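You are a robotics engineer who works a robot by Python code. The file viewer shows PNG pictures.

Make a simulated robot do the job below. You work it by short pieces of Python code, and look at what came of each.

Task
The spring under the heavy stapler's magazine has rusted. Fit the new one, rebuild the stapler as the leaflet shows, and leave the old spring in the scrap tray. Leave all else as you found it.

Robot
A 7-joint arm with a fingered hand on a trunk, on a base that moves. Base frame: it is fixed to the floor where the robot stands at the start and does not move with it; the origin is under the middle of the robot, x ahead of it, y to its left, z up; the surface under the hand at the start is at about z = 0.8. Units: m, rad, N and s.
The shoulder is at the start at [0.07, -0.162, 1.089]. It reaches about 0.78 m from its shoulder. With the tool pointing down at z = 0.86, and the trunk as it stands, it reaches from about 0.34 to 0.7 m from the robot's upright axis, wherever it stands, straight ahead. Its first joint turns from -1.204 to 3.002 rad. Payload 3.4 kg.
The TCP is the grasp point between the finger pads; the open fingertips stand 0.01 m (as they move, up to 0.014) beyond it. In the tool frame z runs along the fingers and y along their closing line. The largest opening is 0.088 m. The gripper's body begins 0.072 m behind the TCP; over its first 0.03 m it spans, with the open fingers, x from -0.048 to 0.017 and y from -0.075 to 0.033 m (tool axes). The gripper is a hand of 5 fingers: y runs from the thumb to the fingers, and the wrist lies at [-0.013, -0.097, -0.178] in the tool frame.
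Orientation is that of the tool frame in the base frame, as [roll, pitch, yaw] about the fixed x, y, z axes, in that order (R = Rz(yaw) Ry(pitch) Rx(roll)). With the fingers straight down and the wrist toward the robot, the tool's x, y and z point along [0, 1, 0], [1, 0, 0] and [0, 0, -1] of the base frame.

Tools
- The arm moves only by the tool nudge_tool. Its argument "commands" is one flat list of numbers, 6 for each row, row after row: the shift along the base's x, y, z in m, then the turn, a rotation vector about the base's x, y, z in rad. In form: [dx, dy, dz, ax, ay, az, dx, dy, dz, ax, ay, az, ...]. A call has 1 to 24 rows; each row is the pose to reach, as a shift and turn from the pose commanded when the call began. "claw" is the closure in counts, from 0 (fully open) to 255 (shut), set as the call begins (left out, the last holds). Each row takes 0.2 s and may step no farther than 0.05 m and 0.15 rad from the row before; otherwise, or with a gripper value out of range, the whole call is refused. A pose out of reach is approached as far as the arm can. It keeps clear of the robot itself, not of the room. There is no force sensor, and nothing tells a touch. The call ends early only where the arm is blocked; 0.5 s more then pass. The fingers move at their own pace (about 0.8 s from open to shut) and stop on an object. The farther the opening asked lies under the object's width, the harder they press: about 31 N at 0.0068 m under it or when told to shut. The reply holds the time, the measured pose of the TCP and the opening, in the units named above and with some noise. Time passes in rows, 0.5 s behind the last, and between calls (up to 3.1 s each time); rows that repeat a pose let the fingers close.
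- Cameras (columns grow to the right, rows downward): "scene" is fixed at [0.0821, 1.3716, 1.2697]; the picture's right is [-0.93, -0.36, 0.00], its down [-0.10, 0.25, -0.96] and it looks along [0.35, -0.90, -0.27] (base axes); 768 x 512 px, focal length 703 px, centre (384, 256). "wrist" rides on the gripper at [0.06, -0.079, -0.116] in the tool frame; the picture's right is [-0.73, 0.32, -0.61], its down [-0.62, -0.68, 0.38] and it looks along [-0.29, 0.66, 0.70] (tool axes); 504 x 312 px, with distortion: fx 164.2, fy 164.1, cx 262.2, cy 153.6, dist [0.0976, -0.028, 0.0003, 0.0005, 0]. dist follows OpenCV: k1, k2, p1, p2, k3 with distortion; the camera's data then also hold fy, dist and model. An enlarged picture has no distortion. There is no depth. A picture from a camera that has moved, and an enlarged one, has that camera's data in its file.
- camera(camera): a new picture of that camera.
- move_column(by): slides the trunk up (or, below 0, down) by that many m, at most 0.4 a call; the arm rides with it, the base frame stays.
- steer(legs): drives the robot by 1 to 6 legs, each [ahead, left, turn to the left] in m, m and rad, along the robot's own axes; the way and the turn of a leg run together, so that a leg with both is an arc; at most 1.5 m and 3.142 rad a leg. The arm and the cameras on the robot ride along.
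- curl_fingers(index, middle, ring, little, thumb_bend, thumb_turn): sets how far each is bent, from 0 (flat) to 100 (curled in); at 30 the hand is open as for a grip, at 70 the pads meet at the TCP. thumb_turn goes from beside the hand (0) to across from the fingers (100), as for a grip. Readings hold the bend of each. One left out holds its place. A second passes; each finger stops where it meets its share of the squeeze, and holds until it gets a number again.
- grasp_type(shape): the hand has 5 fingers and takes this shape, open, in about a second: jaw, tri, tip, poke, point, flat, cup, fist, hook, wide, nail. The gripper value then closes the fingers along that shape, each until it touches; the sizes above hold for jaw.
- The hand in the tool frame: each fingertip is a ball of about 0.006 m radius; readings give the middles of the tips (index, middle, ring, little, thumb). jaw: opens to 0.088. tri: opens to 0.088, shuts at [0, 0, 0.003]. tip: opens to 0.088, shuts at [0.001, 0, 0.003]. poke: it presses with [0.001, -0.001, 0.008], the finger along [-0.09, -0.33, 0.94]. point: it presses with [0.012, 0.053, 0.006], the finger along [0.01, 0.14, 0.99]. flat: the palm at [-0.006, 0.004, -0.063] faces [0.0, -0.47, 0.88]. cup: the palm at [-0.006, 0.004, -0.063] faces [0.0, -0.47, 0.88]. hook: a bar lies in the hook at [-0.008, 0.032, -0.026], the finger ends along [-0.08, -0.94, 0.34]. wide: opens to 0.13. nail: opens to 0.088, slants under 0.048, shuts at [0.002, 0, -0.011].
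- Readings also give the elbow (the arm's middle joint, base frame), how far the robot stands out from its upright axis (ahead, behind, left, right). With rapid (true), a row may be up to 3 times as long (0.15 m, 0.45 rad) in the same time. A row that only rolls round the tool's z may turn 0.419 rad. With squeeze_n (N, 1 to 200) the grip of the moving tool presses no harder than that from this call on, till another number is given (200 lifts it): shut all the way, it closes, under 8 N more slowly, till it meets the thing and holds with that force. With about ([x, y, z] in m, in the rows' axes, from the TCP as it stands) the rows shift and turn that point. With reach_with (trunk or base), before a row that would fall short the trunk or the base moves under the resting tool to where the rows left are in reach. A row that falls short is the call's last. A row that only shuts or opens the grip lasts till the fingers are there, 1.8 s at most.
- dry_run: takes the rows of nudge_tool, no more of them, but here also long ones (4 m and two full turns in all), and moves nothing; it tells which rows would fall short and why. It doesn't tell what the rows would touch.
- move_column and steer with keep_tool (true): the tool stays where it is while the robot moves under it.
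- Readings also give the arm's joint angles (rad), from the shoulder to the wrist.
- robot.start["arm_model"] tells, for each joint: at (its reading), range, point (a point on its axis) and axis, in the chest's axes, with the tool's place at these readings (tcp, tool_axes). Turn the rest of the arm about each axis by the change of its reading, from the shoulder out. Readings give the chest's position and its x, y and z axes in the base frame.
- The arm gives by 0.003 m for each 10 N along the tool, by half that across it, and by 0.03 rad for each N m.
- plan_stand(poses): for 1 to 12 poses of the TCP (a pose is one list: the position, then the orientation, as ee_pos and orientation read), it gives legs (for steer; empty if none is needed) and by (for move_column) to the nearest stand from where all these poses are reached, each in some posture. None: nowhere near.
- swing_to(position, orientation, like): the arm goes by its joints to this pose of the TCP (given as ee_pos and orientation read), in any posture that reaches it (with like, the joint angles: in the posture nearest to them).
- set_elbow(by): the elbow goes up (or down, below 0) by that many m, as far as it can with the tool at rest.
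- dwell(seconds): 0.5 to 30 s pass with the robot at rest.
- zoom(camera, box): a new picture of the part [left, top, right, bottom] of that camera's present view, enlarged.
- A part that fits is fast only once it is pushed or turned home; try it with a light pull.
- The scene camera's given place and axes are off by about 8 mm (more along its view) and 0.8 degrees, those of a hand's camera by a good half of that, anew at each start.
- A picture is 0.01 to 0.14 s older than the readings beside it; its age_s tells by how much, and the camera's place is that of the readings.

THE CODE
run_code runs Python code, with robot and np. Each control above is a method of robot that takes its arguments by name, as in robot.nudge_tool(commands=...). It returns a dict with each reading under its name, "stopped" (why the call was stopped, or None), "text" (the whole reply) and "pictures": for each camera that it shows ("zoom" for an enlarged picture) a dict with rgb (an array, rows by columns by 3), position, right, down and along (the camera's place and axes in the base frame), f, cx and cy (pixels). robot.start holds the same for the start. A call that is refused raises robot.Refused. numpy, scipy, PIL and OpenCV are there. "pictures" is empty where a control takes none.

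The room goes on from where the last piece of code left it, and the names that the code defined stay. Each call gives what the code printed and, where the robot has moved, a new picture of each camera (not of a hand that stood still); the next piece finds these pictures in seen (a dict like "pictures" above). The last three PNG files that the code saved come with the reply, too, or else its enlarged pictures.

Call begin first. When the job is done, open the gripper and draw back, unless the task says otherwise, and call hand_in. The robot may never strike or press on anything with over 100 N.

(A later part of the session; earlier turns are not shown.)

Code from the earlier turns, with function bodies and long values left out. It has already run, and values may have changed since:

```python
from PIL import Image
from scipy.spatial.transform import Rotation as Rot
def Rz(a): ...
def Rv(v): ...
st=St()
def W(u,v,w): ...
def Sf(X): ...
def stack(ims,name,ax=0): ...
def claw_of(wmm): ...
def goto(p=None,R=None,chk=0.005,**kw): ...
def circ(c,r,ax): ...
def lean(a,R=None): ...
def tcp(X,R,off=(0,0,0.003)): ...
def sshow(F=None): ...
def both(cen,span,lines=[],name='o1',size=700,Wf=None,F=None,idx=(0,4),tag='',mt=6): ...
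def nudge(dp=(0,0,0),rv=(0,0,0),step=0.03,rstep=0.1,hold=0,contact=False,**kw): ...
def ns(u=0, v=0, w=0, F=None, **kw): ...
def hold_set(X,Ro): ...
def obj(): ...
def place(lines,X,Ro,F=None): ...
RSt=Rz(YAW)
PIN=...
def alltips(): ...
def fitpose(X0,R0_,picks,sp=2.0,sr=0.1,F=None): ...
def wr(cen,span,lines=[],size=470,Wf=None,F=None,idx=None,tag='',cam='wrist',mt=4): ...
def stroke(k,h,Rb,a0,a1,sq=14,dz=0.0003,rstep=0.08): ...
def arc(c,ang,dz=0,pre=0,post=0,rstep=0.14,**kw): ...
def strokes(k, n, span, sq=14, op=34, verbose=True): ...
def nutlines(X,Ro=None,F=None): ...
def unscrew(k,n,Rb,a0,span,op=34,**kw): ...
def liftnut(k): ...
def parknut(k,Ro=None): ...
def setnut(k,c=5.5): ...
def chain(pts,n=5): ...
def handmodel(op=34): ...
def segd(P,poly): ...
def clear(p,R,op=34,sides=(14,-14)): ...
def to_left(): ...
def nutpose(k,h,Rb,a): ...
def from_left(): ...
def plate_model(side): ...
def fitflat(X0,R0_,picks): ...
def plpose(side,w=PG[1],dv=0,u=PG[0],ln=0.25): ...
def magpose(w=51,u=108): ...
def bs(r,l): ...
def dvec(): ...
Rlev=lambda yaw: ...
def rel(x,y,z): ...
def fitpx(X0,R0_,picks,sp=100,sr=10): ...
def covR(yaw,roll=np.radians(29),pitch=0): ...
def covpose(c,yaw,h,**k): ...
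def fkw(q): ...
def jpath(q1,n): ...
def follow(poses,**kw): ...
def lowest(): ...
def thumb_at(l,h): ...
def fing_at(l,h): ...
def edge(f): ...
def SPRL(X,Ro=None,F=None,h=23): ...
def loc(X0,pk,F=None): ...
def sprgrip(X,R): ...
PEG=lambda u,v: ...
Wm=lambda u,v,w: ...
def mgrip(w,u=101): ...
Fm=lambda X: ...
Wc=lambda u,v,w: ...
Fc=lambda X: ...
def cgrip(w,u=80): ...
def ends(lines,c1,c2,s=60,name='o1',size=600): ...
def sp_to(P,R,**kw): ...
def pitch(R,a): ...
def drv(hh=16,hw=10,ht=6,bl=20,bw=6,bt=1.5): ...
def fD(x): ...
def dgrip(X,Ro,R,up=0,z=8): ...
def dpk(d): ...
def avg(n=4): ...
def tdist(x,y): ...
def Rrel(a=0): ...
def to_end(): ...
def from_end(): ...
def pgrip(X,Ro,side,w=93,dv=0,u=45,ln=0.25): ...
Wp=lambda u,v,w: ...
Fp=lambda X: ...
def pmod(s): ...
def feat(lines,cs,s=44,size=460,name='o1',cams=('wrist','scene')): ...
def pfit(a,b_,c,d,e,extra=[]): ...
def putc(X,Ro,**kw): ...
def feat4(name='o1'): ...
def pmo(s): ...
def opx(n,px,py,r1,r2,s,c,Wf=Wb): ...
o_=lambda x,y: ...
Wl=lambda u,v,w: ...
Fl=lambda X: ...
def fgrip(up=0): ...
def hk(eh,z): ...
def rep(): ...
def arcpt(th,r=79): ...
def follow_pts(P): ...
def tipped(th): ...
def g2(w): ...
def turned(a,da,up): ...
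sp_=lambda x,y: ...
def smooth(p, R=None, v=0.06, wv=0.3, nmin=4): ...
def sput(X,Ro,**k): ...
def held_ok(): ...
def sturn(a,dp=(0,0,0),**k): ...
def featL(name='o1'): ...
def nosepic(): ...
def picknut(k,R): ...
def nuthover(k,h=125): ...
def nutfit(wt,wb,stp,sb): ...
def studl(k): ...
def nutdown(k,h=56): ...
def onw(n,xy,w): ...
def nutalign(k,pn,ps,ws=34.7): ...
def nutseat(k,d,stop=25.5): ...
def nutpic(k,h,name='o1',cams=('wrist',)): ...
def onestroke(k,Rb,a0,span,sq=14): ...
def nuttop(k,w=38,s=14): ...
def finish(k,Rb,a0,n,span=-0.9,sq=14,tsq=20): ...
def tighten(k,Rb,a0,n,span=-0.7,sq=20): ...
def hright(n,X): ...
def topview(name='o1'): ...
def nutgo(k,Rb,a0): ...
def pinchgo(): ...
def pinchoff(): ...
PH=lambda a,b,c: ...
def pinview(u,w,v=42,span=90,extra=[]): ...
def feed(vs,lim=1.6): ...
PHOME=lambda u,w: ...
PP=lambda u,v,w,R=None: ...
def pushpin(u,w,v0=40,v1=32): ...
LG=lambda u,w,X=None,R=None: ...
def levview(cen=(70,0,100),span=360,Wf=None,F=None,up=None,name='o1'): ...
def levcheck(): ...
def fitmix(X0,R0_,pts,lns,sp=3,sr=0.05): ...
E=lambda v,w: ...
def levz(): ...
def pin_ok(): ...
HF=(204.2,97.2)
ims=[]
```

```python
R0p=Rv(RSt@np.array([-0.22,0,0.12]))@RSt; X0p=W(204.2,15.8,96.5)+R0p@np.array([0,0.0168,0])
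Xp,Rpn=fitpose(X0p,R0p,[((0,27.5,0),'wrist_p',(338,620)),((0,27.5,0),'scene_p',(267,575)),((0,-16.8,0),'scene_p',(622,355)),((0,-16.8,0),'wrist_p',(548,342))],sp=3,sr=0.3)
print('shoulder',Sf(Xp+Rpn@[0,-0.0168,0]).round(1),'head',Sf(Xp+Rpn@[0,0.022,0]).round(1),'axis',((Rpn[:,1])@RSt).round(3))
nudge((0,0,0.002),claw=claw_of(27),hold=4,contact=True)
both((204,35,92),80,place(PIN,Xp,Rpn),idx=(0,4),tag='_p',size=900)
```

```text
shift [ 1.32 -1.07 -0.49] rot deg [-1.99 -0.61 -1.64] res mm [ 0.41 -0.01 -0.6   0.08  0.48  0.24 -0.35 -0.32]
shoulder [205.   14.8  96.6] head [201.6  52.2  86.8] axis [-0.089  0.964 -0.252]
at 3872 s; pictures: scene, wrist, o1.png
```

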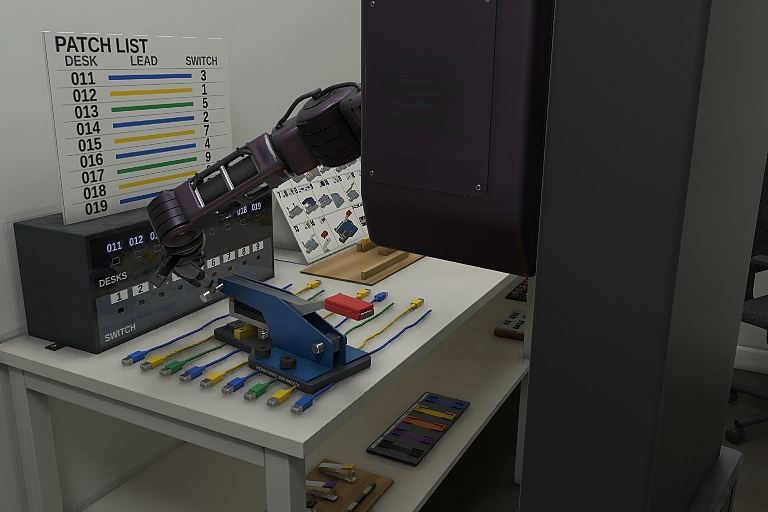

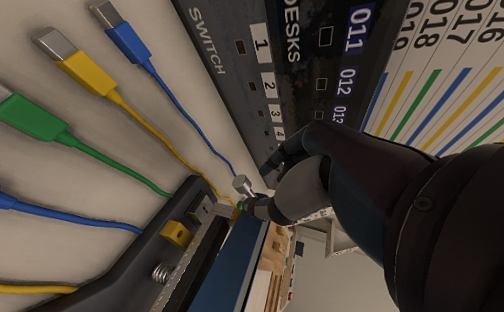

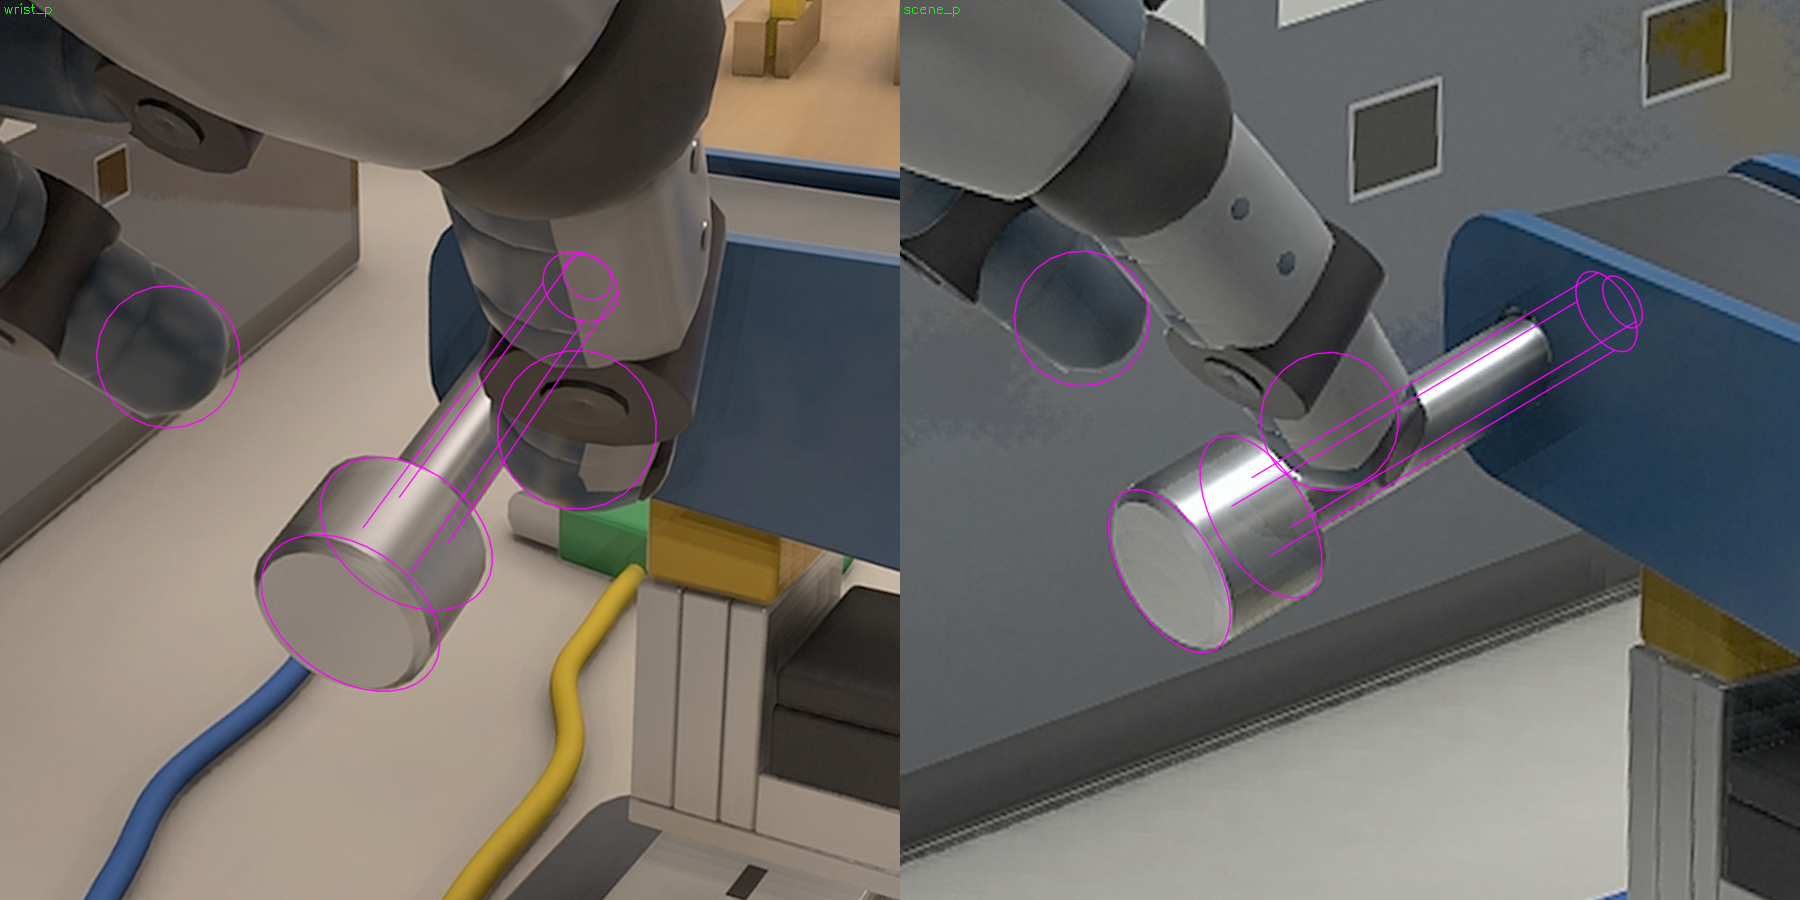

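```python
Xp=Xp+RSt@np.array([-0.0006,0.0004,0.0001])
Rg=Rz(0.06)@lean(0.76); Cg=Xp+Rpn@np.array([0,0.0225,-0.0007]); print(Sf(Cg).round(1))
goto(tcp(Cg+[0,0,0.012],Rg,(0.0007,-0.0005,0.003)),Rg,step=0.004,rstep=0.03); goto(tcp(Cg,Rg,(0.0007,-0.0005,0.003)),Rg,step=0.003,hold=2); sshow(); print((st.dev@RSt*1000).round(1))
both((202,48,88),60,place(PIN,Xp,Rpn),idx=(0,4),tag='_p',size=900)
```

```text
[200.9  52.9  86.1]
tcp [201.3  54.6  88.8] idx [220.1  53.   85.9] mid [196.5  75.  122.9] th [181.8  50.9  86.4] w 24.4 q [ 1.29  0.14 -2.06  0.82  0.64 -1.14  0.99]
[-0.   0.4  0.2]
at 3874 s; pictures: scene, wrist, o1.png
```

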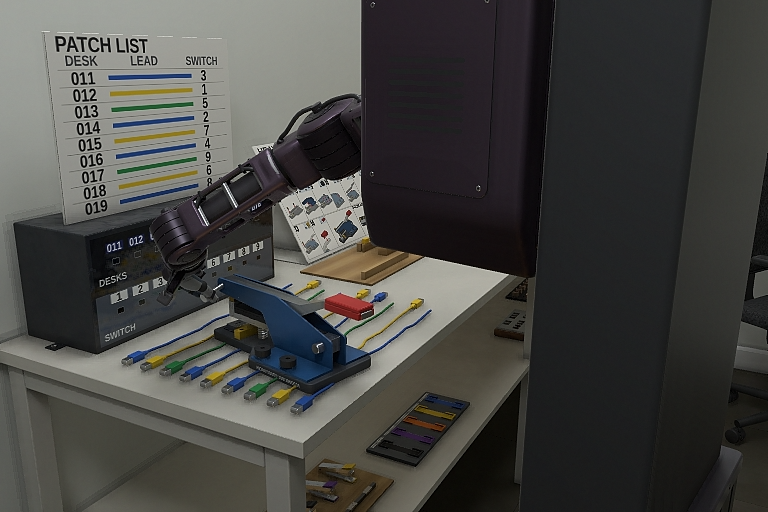

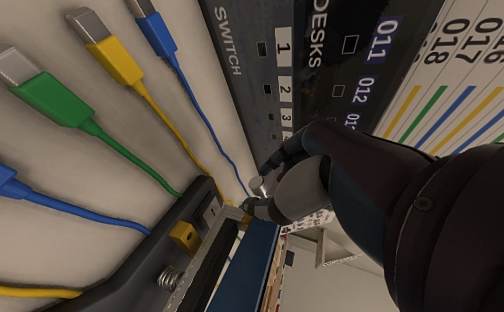

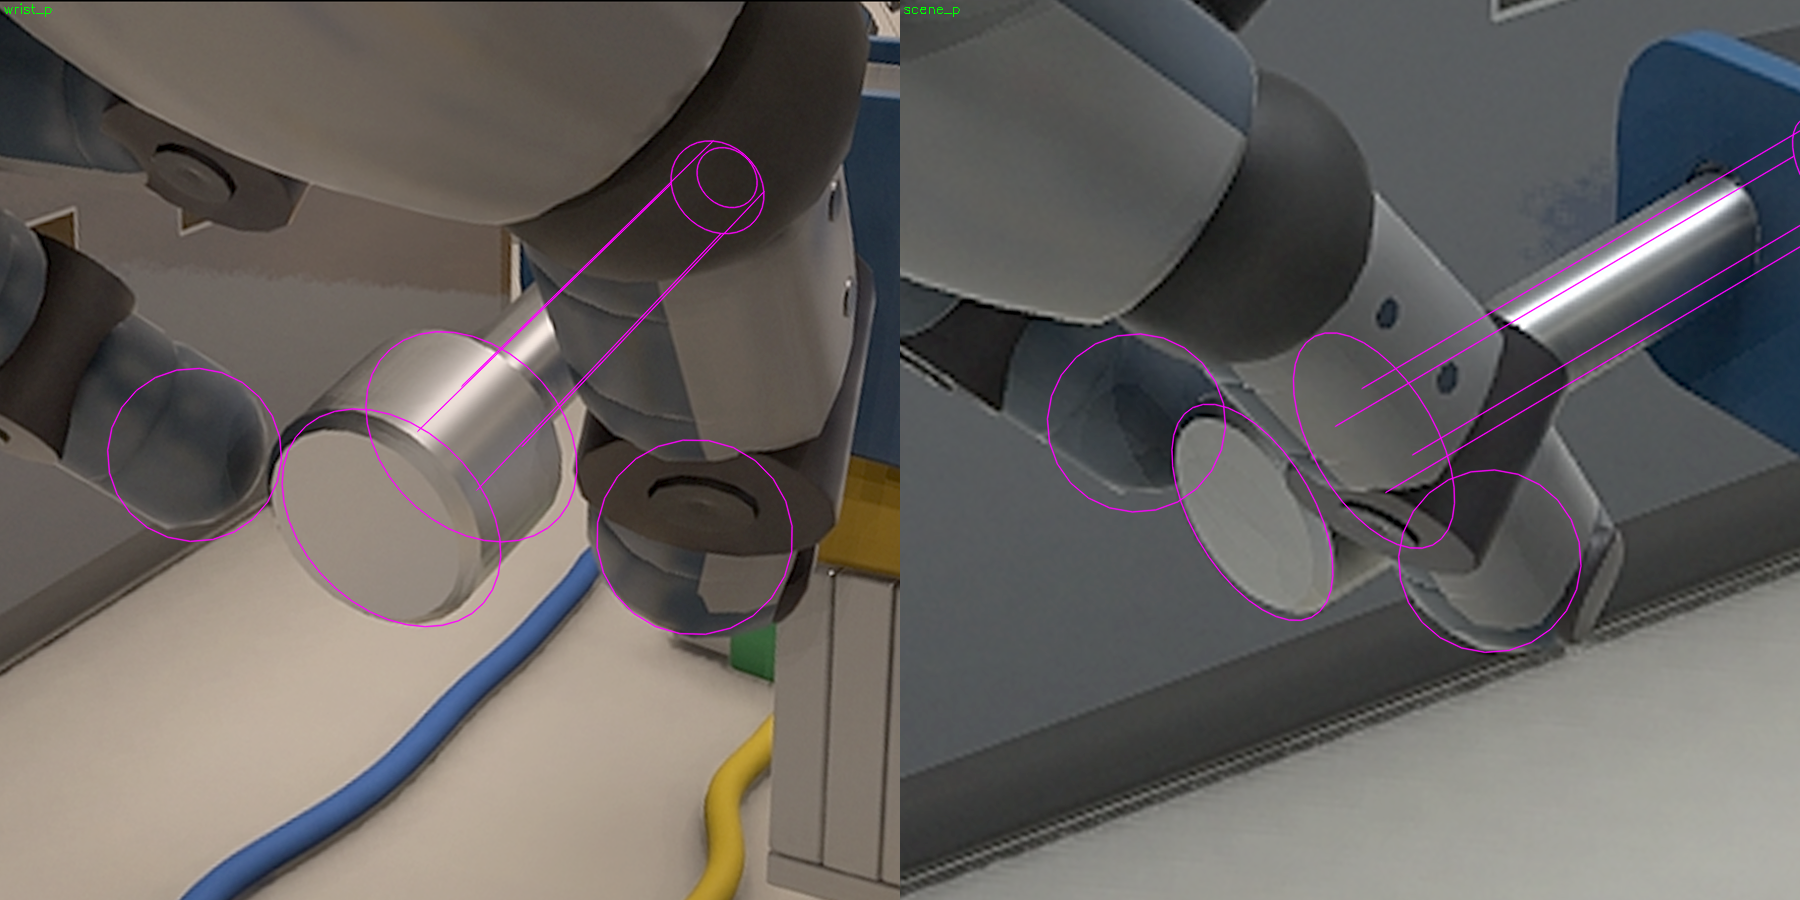

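```python
ns(0.5,0.6,0,contact=True); nudge(claw=claw_of(21),hold=1,contact=True); nudge(claw=255,squeeze_n=10,hold=6,contact=True); alltips(); pin_ok()
hold_set(Xp,Rpn)
def pinat(sv,yaw=0,du=0,dw=0,tilt=0):   # pose with the groove's shoulder at v=sv
    R=Rv(RSt@np.array([tilt,0,yaw]))@RSt; return W(204.3+du,sv,97.2+dw)+R@np.array([0,0.0168,0]),R
rvp=Rot.from_matrix(Rpn@RSt.T).as_rotvec()@RSt; print(rvp)
for f in (0.66,0.33,0):
    putc(*pinat(16.0+0.4*(1-f),0.08,0.3*f,-0.6*f,rvp[0]*f),step=0.001,rstep=0.025,hold=1); print((st.dev@RSt*1000).round(1)); pin_ok()
pinview(*HF,30,span=60)
Image.fromarray(wr((204.2,18,97.2),24,circ((204.4,15.7,97.2),4.6,'v'),size=500,cam='scene',mt=6)).save('o2.png')
```

```text
[[1.8, 10.0, 4.5], [-6.9, -1.6, -47.9], [-20.8, -4.8, -53.7], [-31.4, -5.4, -58.7], [1.0, -13.2, 2.1]] [66.0, 100.0, 100.0, 100.0, 64.0, 100.0]
[-0.2553 -0.0054  0.0903]
[-0.1  0.5 -0.1]
[-0.6  0.3  0.2]
[-0.2  1.   1.1]
at 3882 s; pictures: scene, wrist, o1.png, o2.png
```

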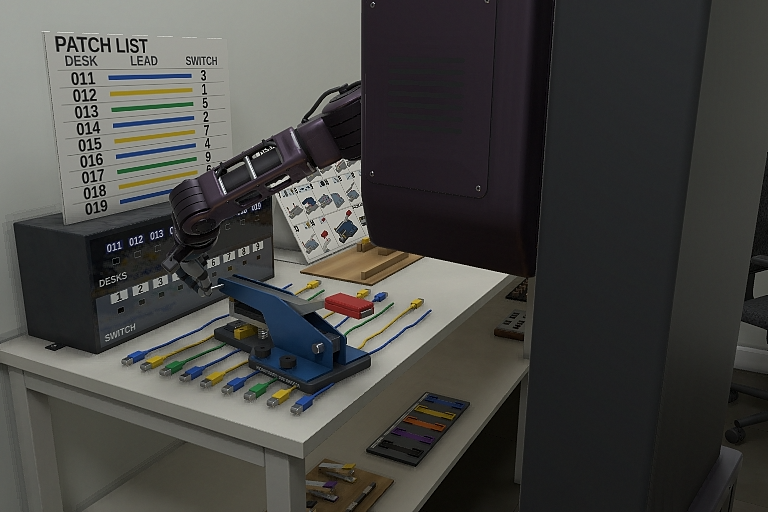

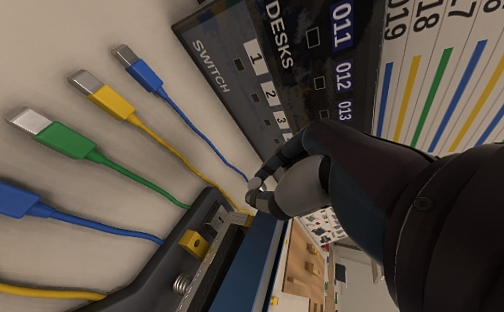

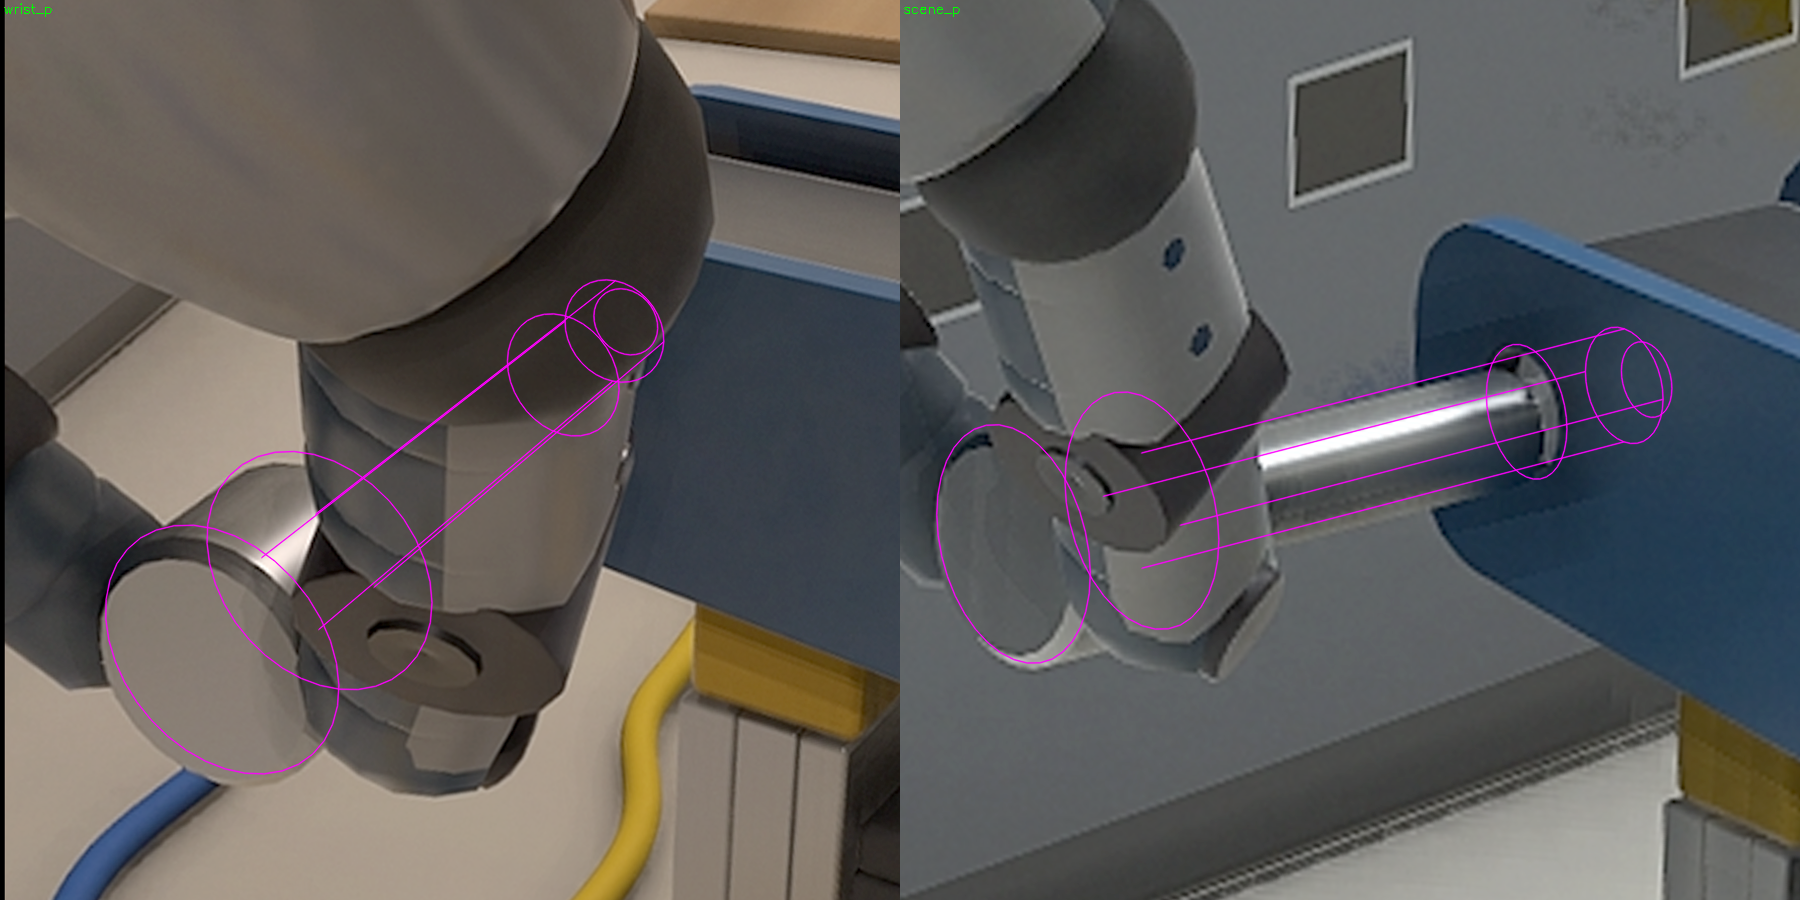

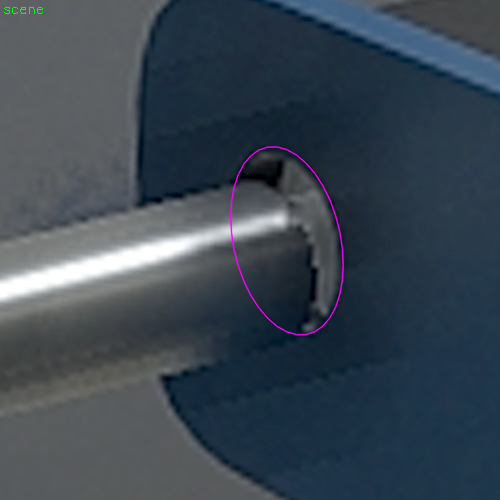

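```python
def shpic(): return wr((204.2,18,97.2),24,circ((204.4,15.7,97.2),4.6,'v'),size=500,cam='scene',mt=6)
ns(0,1.2,0,step=0.0006,hold=2,contact=True); a=shpic()
ns(0,0,1.6,step=0.0008,hold=2,contact=True); b=shpic()
ns(0,0,1.4,step=0.0008,hold=2,contact=True); c=shpic(); print((st.dev@RSt*1000).round(1)); pin_ok()
stack([a,b,c],'o2',1); pinview(*HF,30,span=60)
```

```text
[-0.3  1.5 -0.4]
at 3884 s; pictures: scene, wrist, o2.png, o1.png
```

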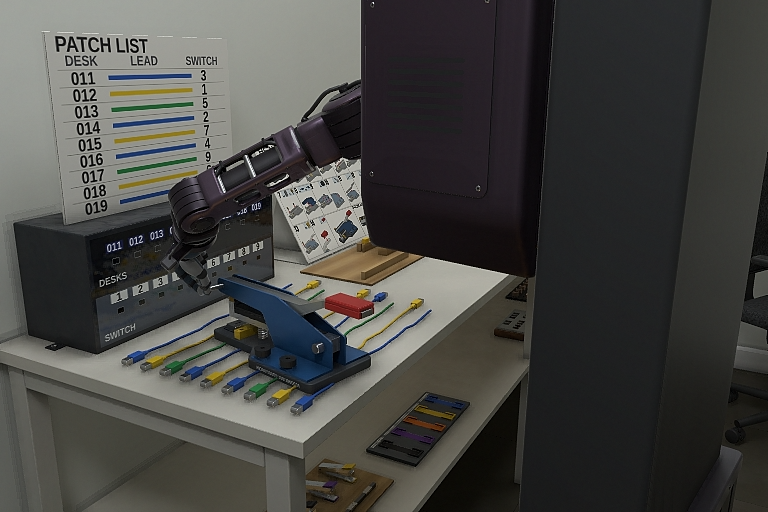

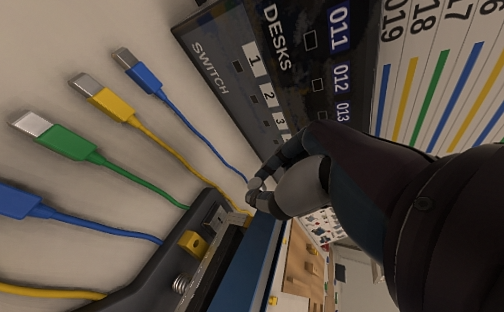

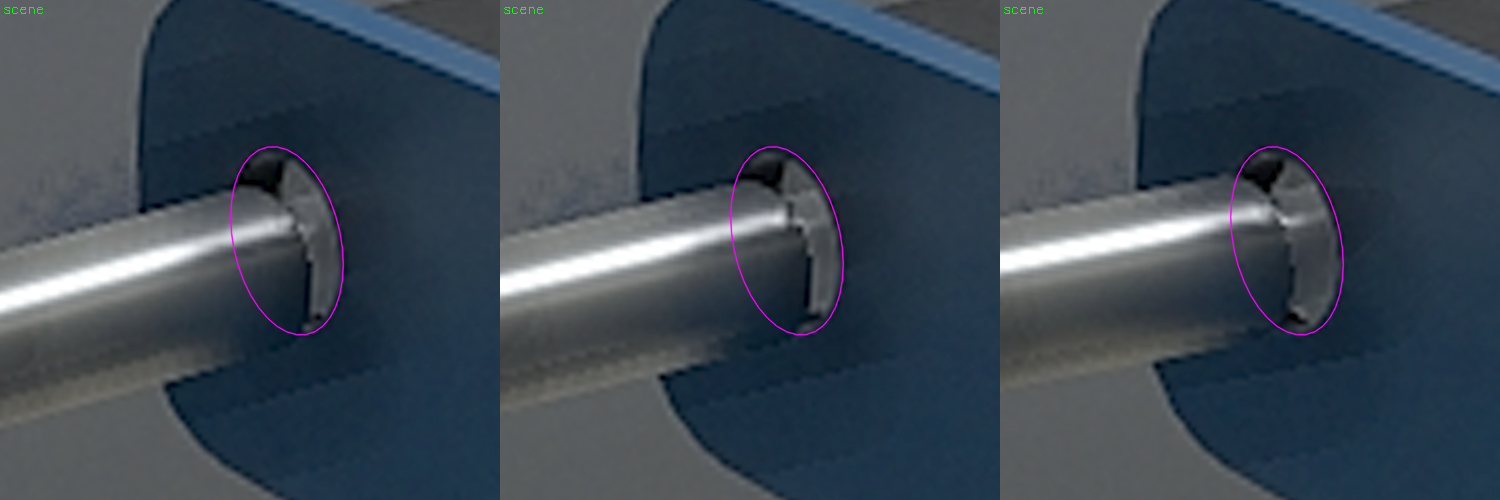

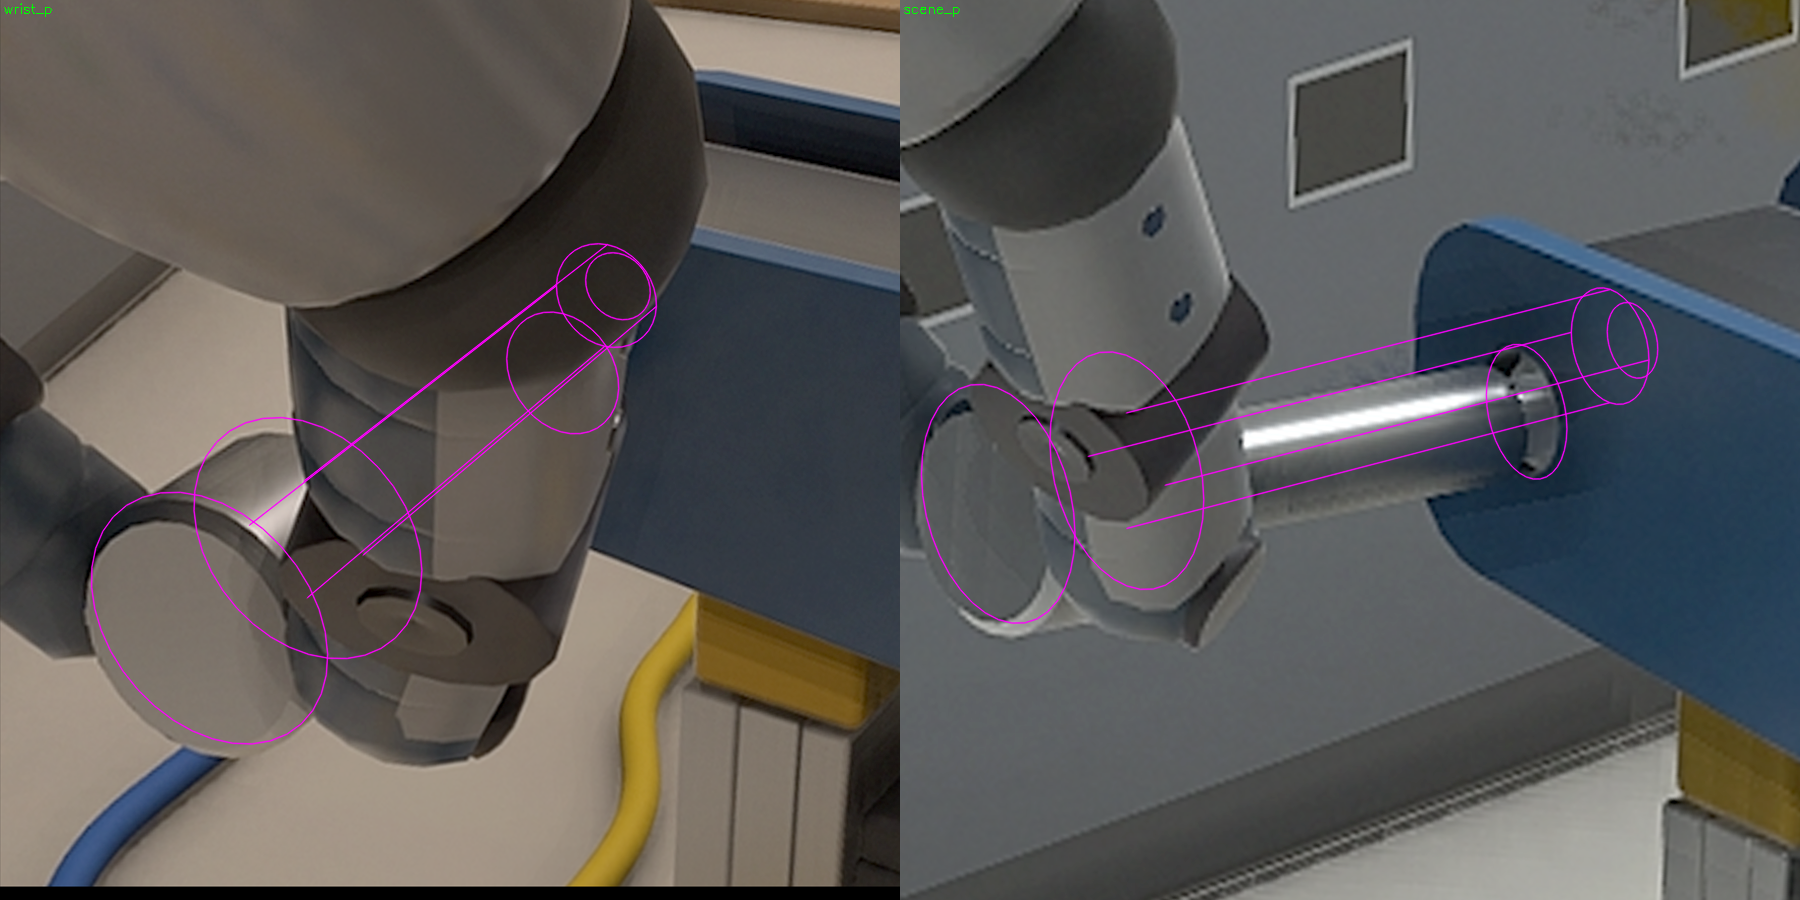

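```python
ns(0,0,1.0,step=0.0008,hold=1,contact=True); ims=[shpic()]
for i in range(3):
    ns(0.05,-1.1,0,step=0.0006,hold=2,contact=True); ims.append(shpic()); print((st.dev@RSt*1000).round(1)); pin_ok()
stack(ims,'o2',1)
```

```text
[ 1.2  0.4 -0.1]
[ 0.  -0.8  0.1]
[-0.3  0.1  0.1]
at 3888 s; pictures: scene, wrist, o2.png
```

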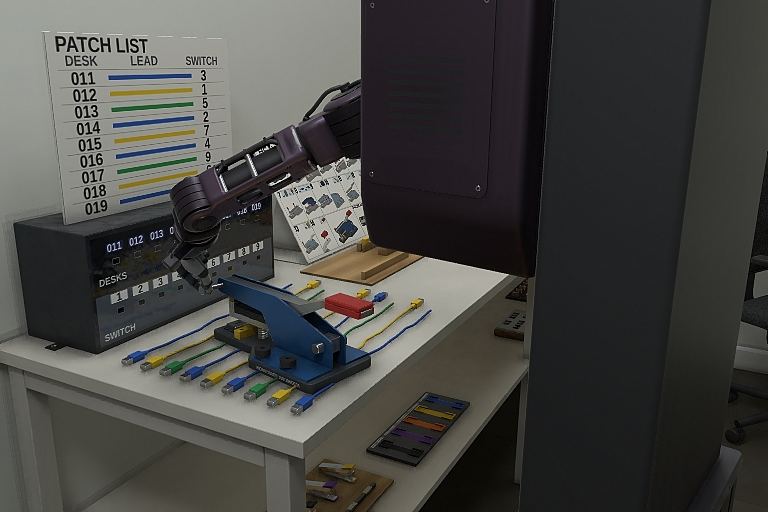

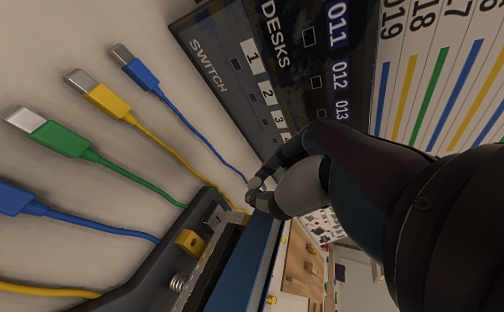

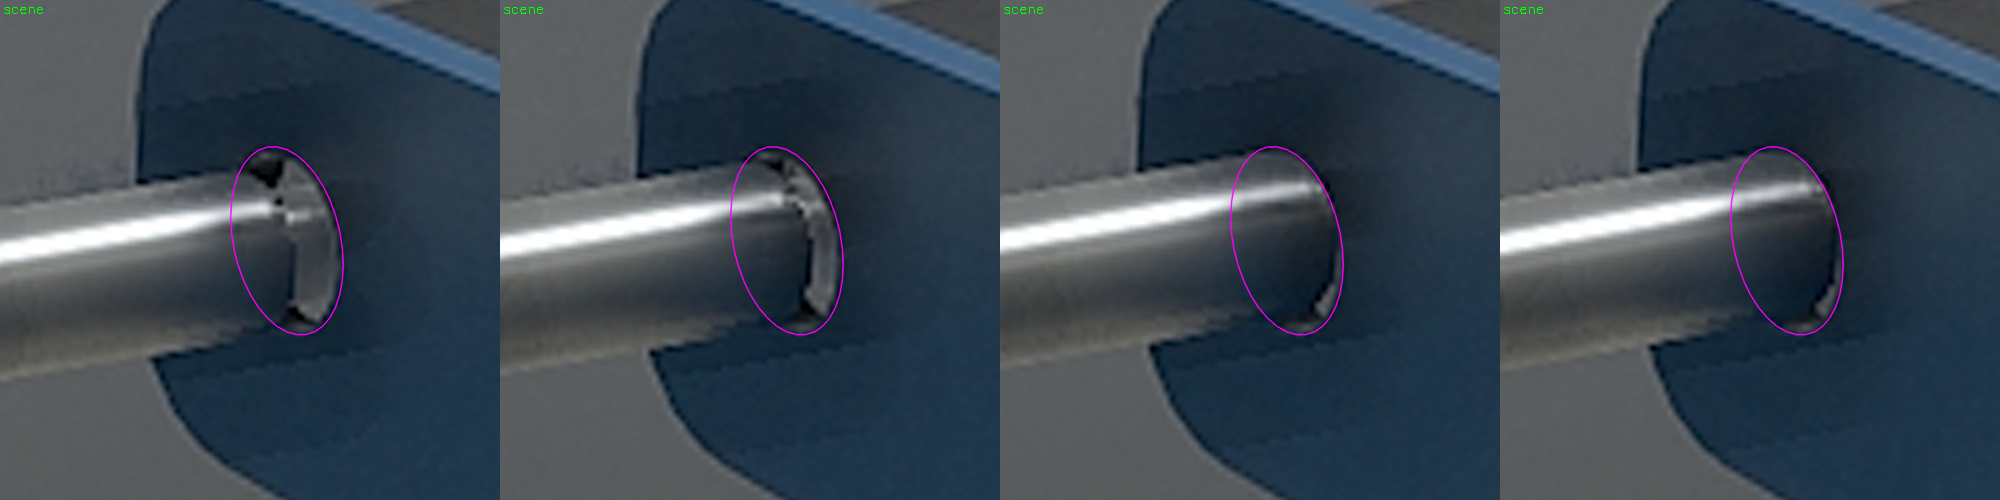

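```python
ims=[]
for i in range(3):
    ns(0.2,-0.35,-0.8,step=0.0005,hold=2,contact=True); ims.append(shpic()); print((st.dev@RSt*1000).round(1)); pin_ok()
stack(ims,'o2',1); pinview(*HF,30,span=60)
```

```text
[-0.4  1.1 -0.5]
[ 0.  -0.2 -0.4]
[-0.   0.3 -0.2]
at 3890 s; pictures: scene, wrist, o2.png, o1.png
```

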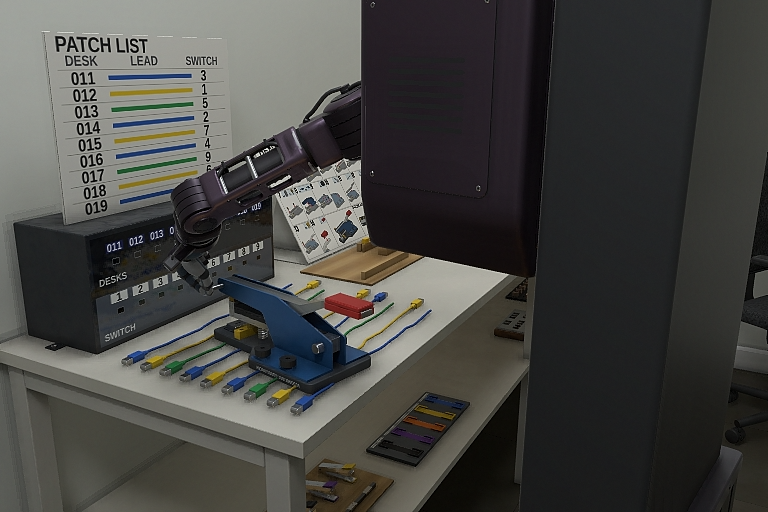

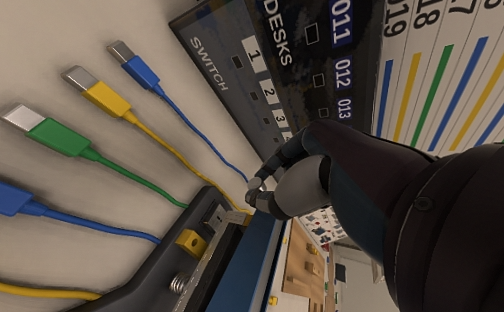

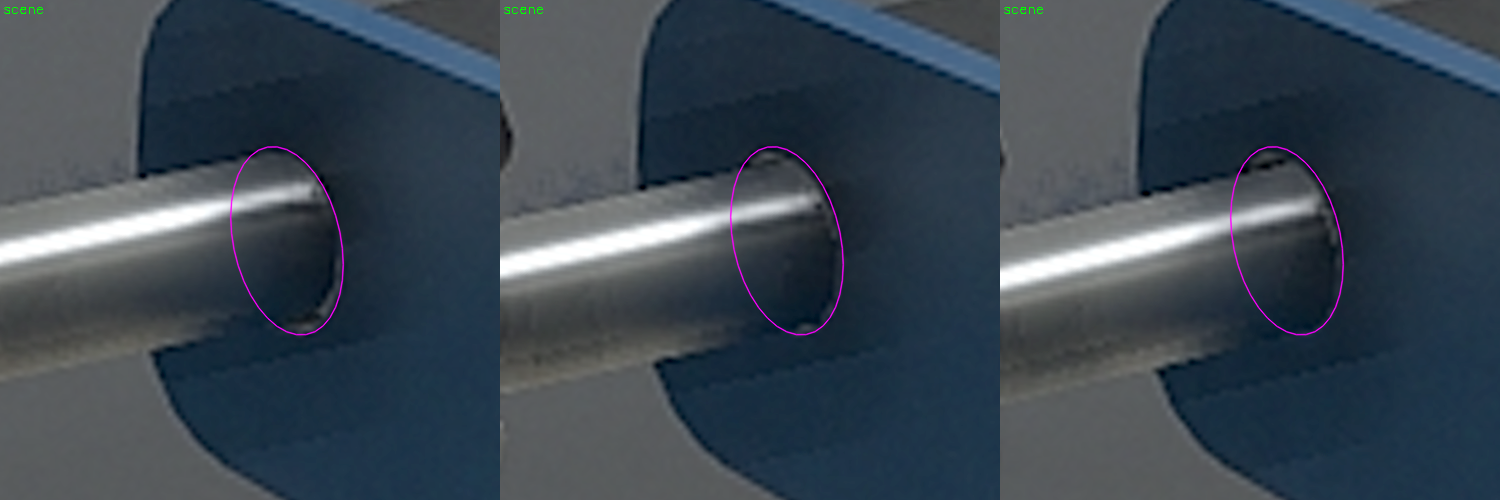

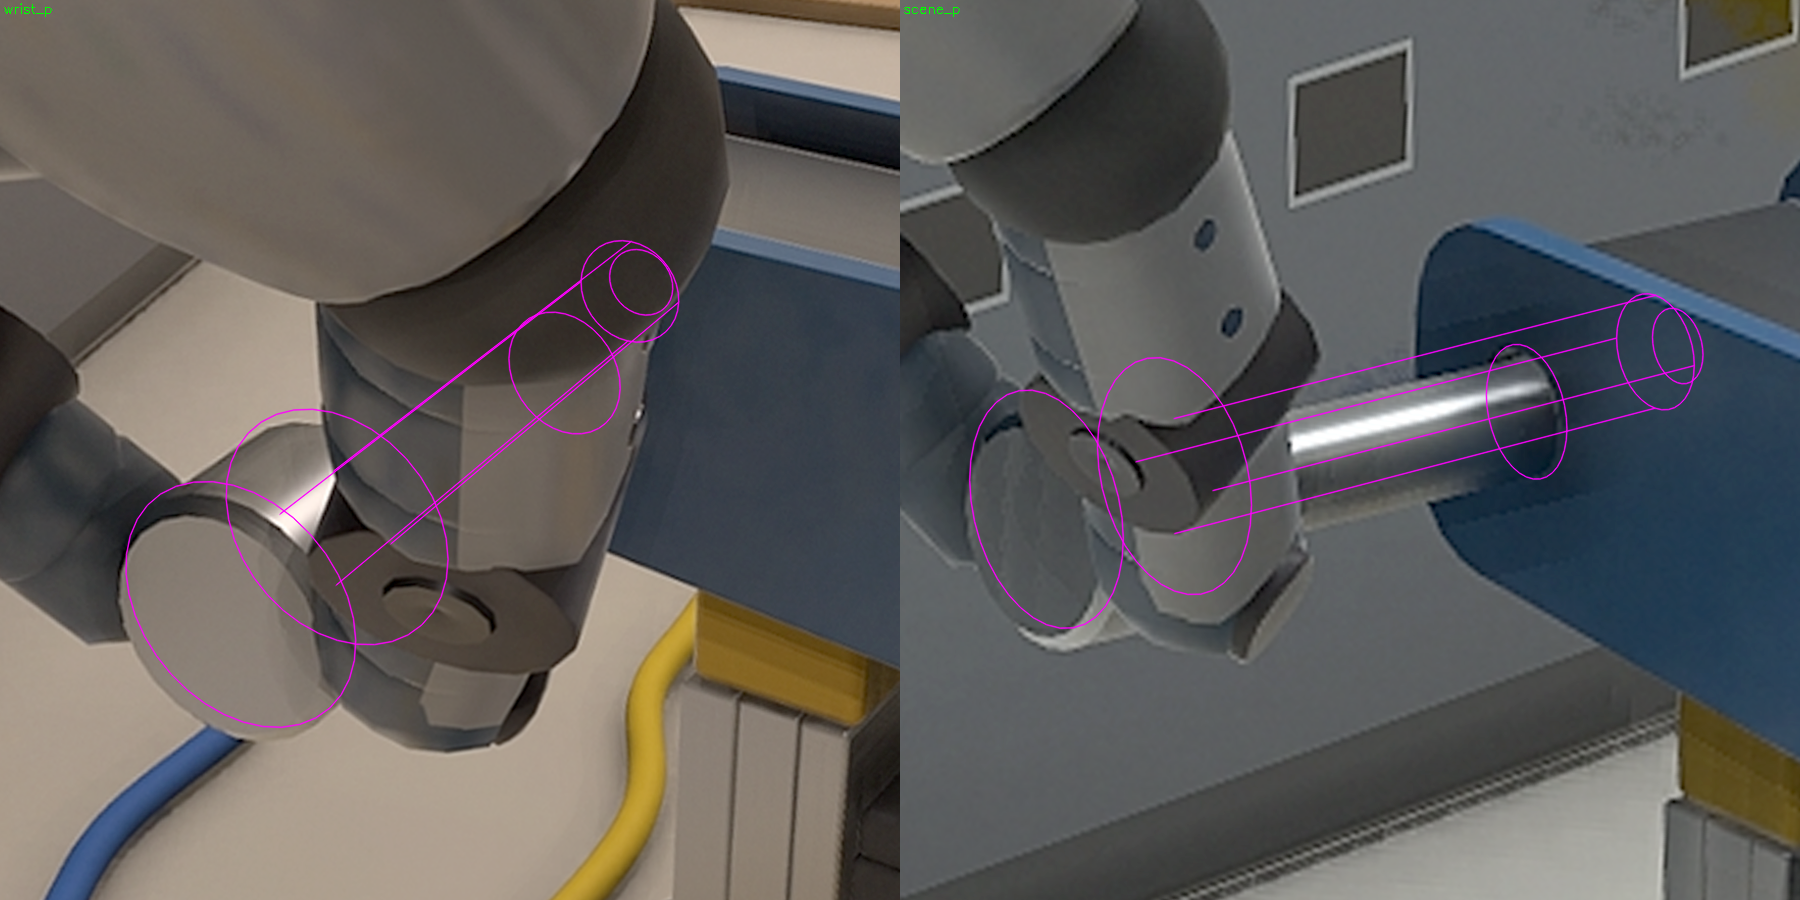

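```python
hold_set(*pinat(14.7,0.064,0,-0.1))
putc(*pinat(13.6,0.064,0,-0.1),step=0.0006,hold=1); print((st.dev@RSt*1000).round(1))
putc(*pinat(13.6,0.0,0,-0.1),step=0.0007,rstep=0.015,hold=2); print((st.dev@RSt*1000).round(1)); pin_ok()
print(feed([29,27.5,26,24.5,23],lim=1.5)); pin_ok()
pinview(*HF,26,span=60)
```

```text
[ 0.2 -0.7 -0.5]
[0.1 0.5 0.3]
29 [ 0.2  0.1 -1.1] 11.0
27.5 [-0.1 -0.1 -0.6] 11.0
26 [ 0.3 -0.  -0.3] 11.0
24.5 [ 0.1  0.9 -0.3] 11.0
23 [ 0.4  0.8 -0.4] 11.0
True
at 3897 s; pictures: scene, wrist, o1.png
```

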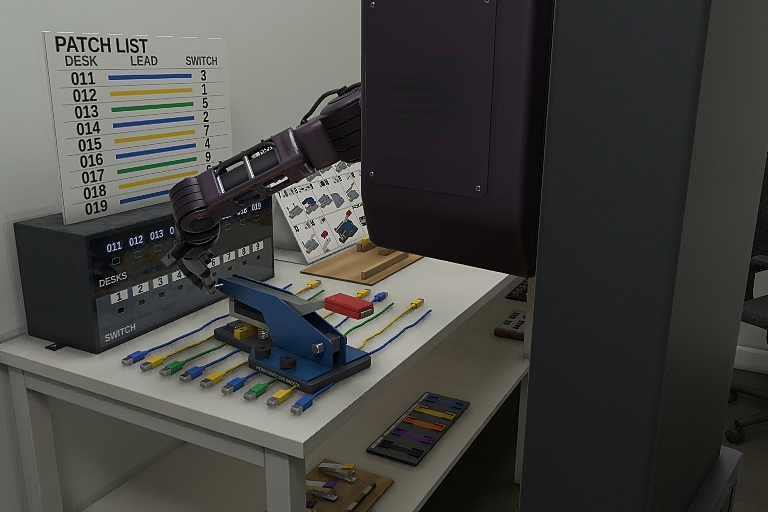

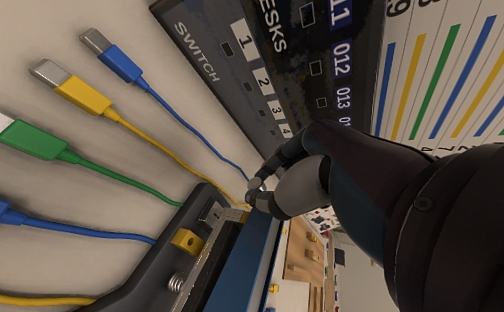

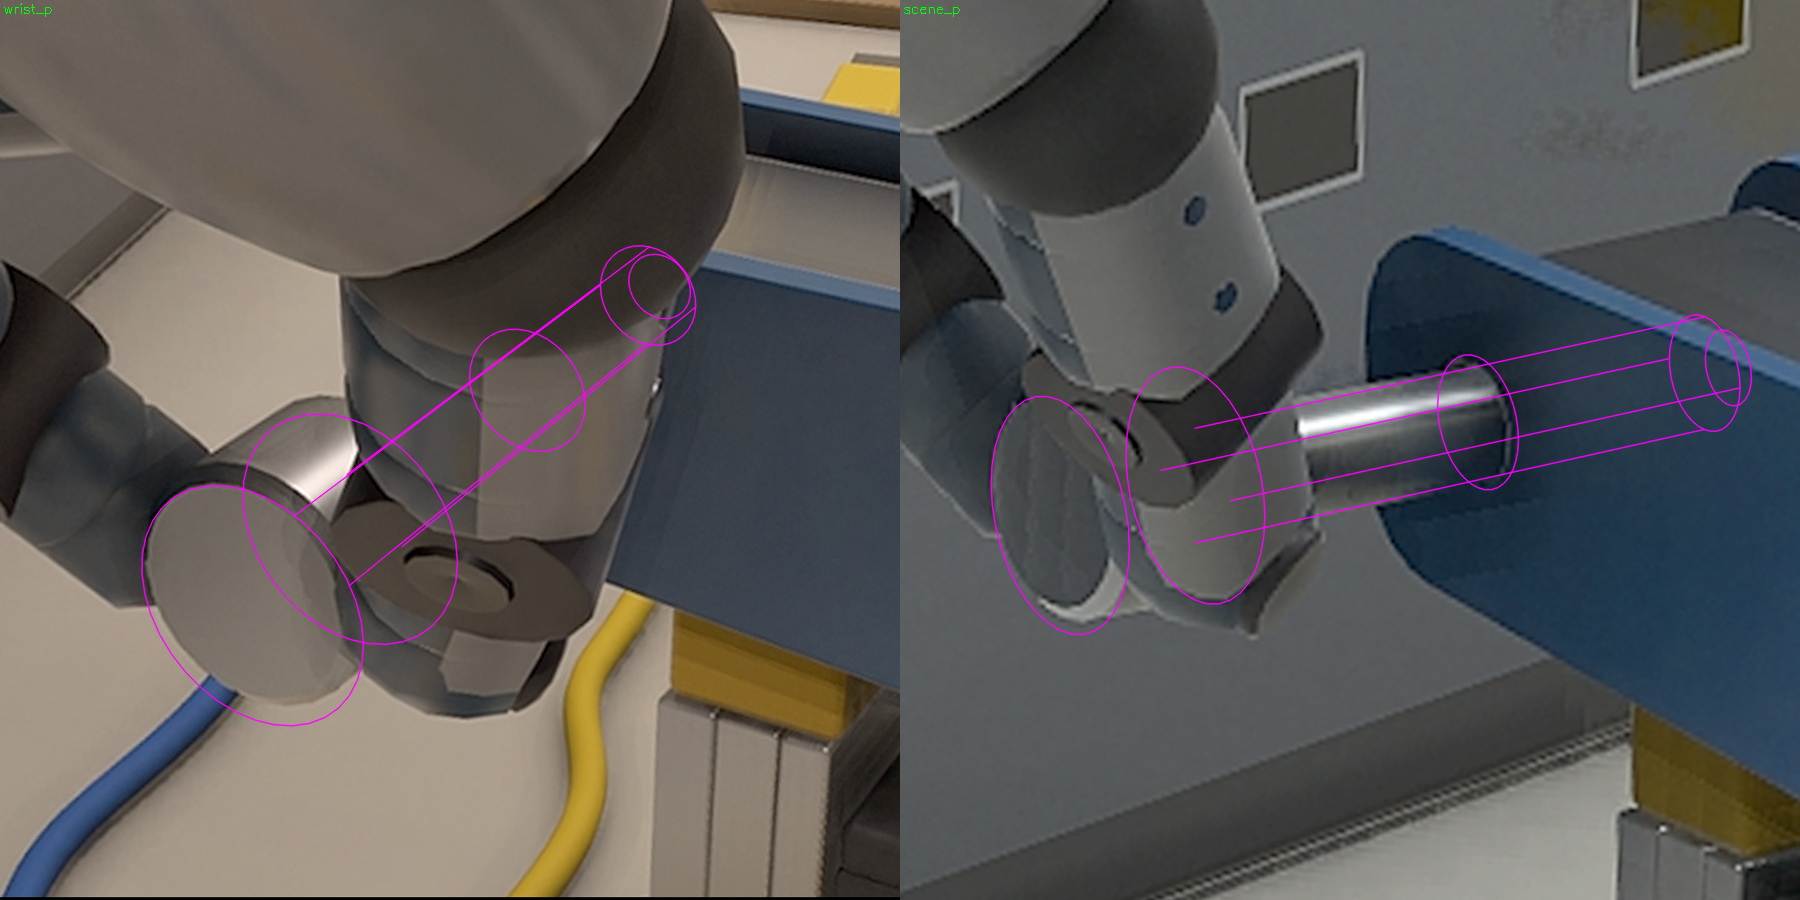

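```python
ns(0,0,-0.7,contact=True); X,Ro=obj(); hold_set(X+[0,0,0.0007],Ro)
print(feed([20,17.5,15.5,13.5,11.5,9.5,7.5,5.5],lim=1.6)); pin_ok()
pinview(*HF,10,span=70)
```

```text
20 [ 0.2  1.1 -0.8] 11.0
17.5 [-0.9 -0.3 -0.4] 11.0
15.5 [ 0.7 -0.5 -0.8] 11.0
13.5 [ 0.1 -0.2 -1.1] 11.0
11.5 [-0.2 -0.3 -0.3] 11.0
9.5 [-0.2  0.  -0.5] 11.0
7.5 [ 0.8 -0.1 -0.5] 11.0
5.5 [ 0.6 -0.3  0.3] 11.0
True
at 3905 s; pictures: scene, wrist, o1.png
```

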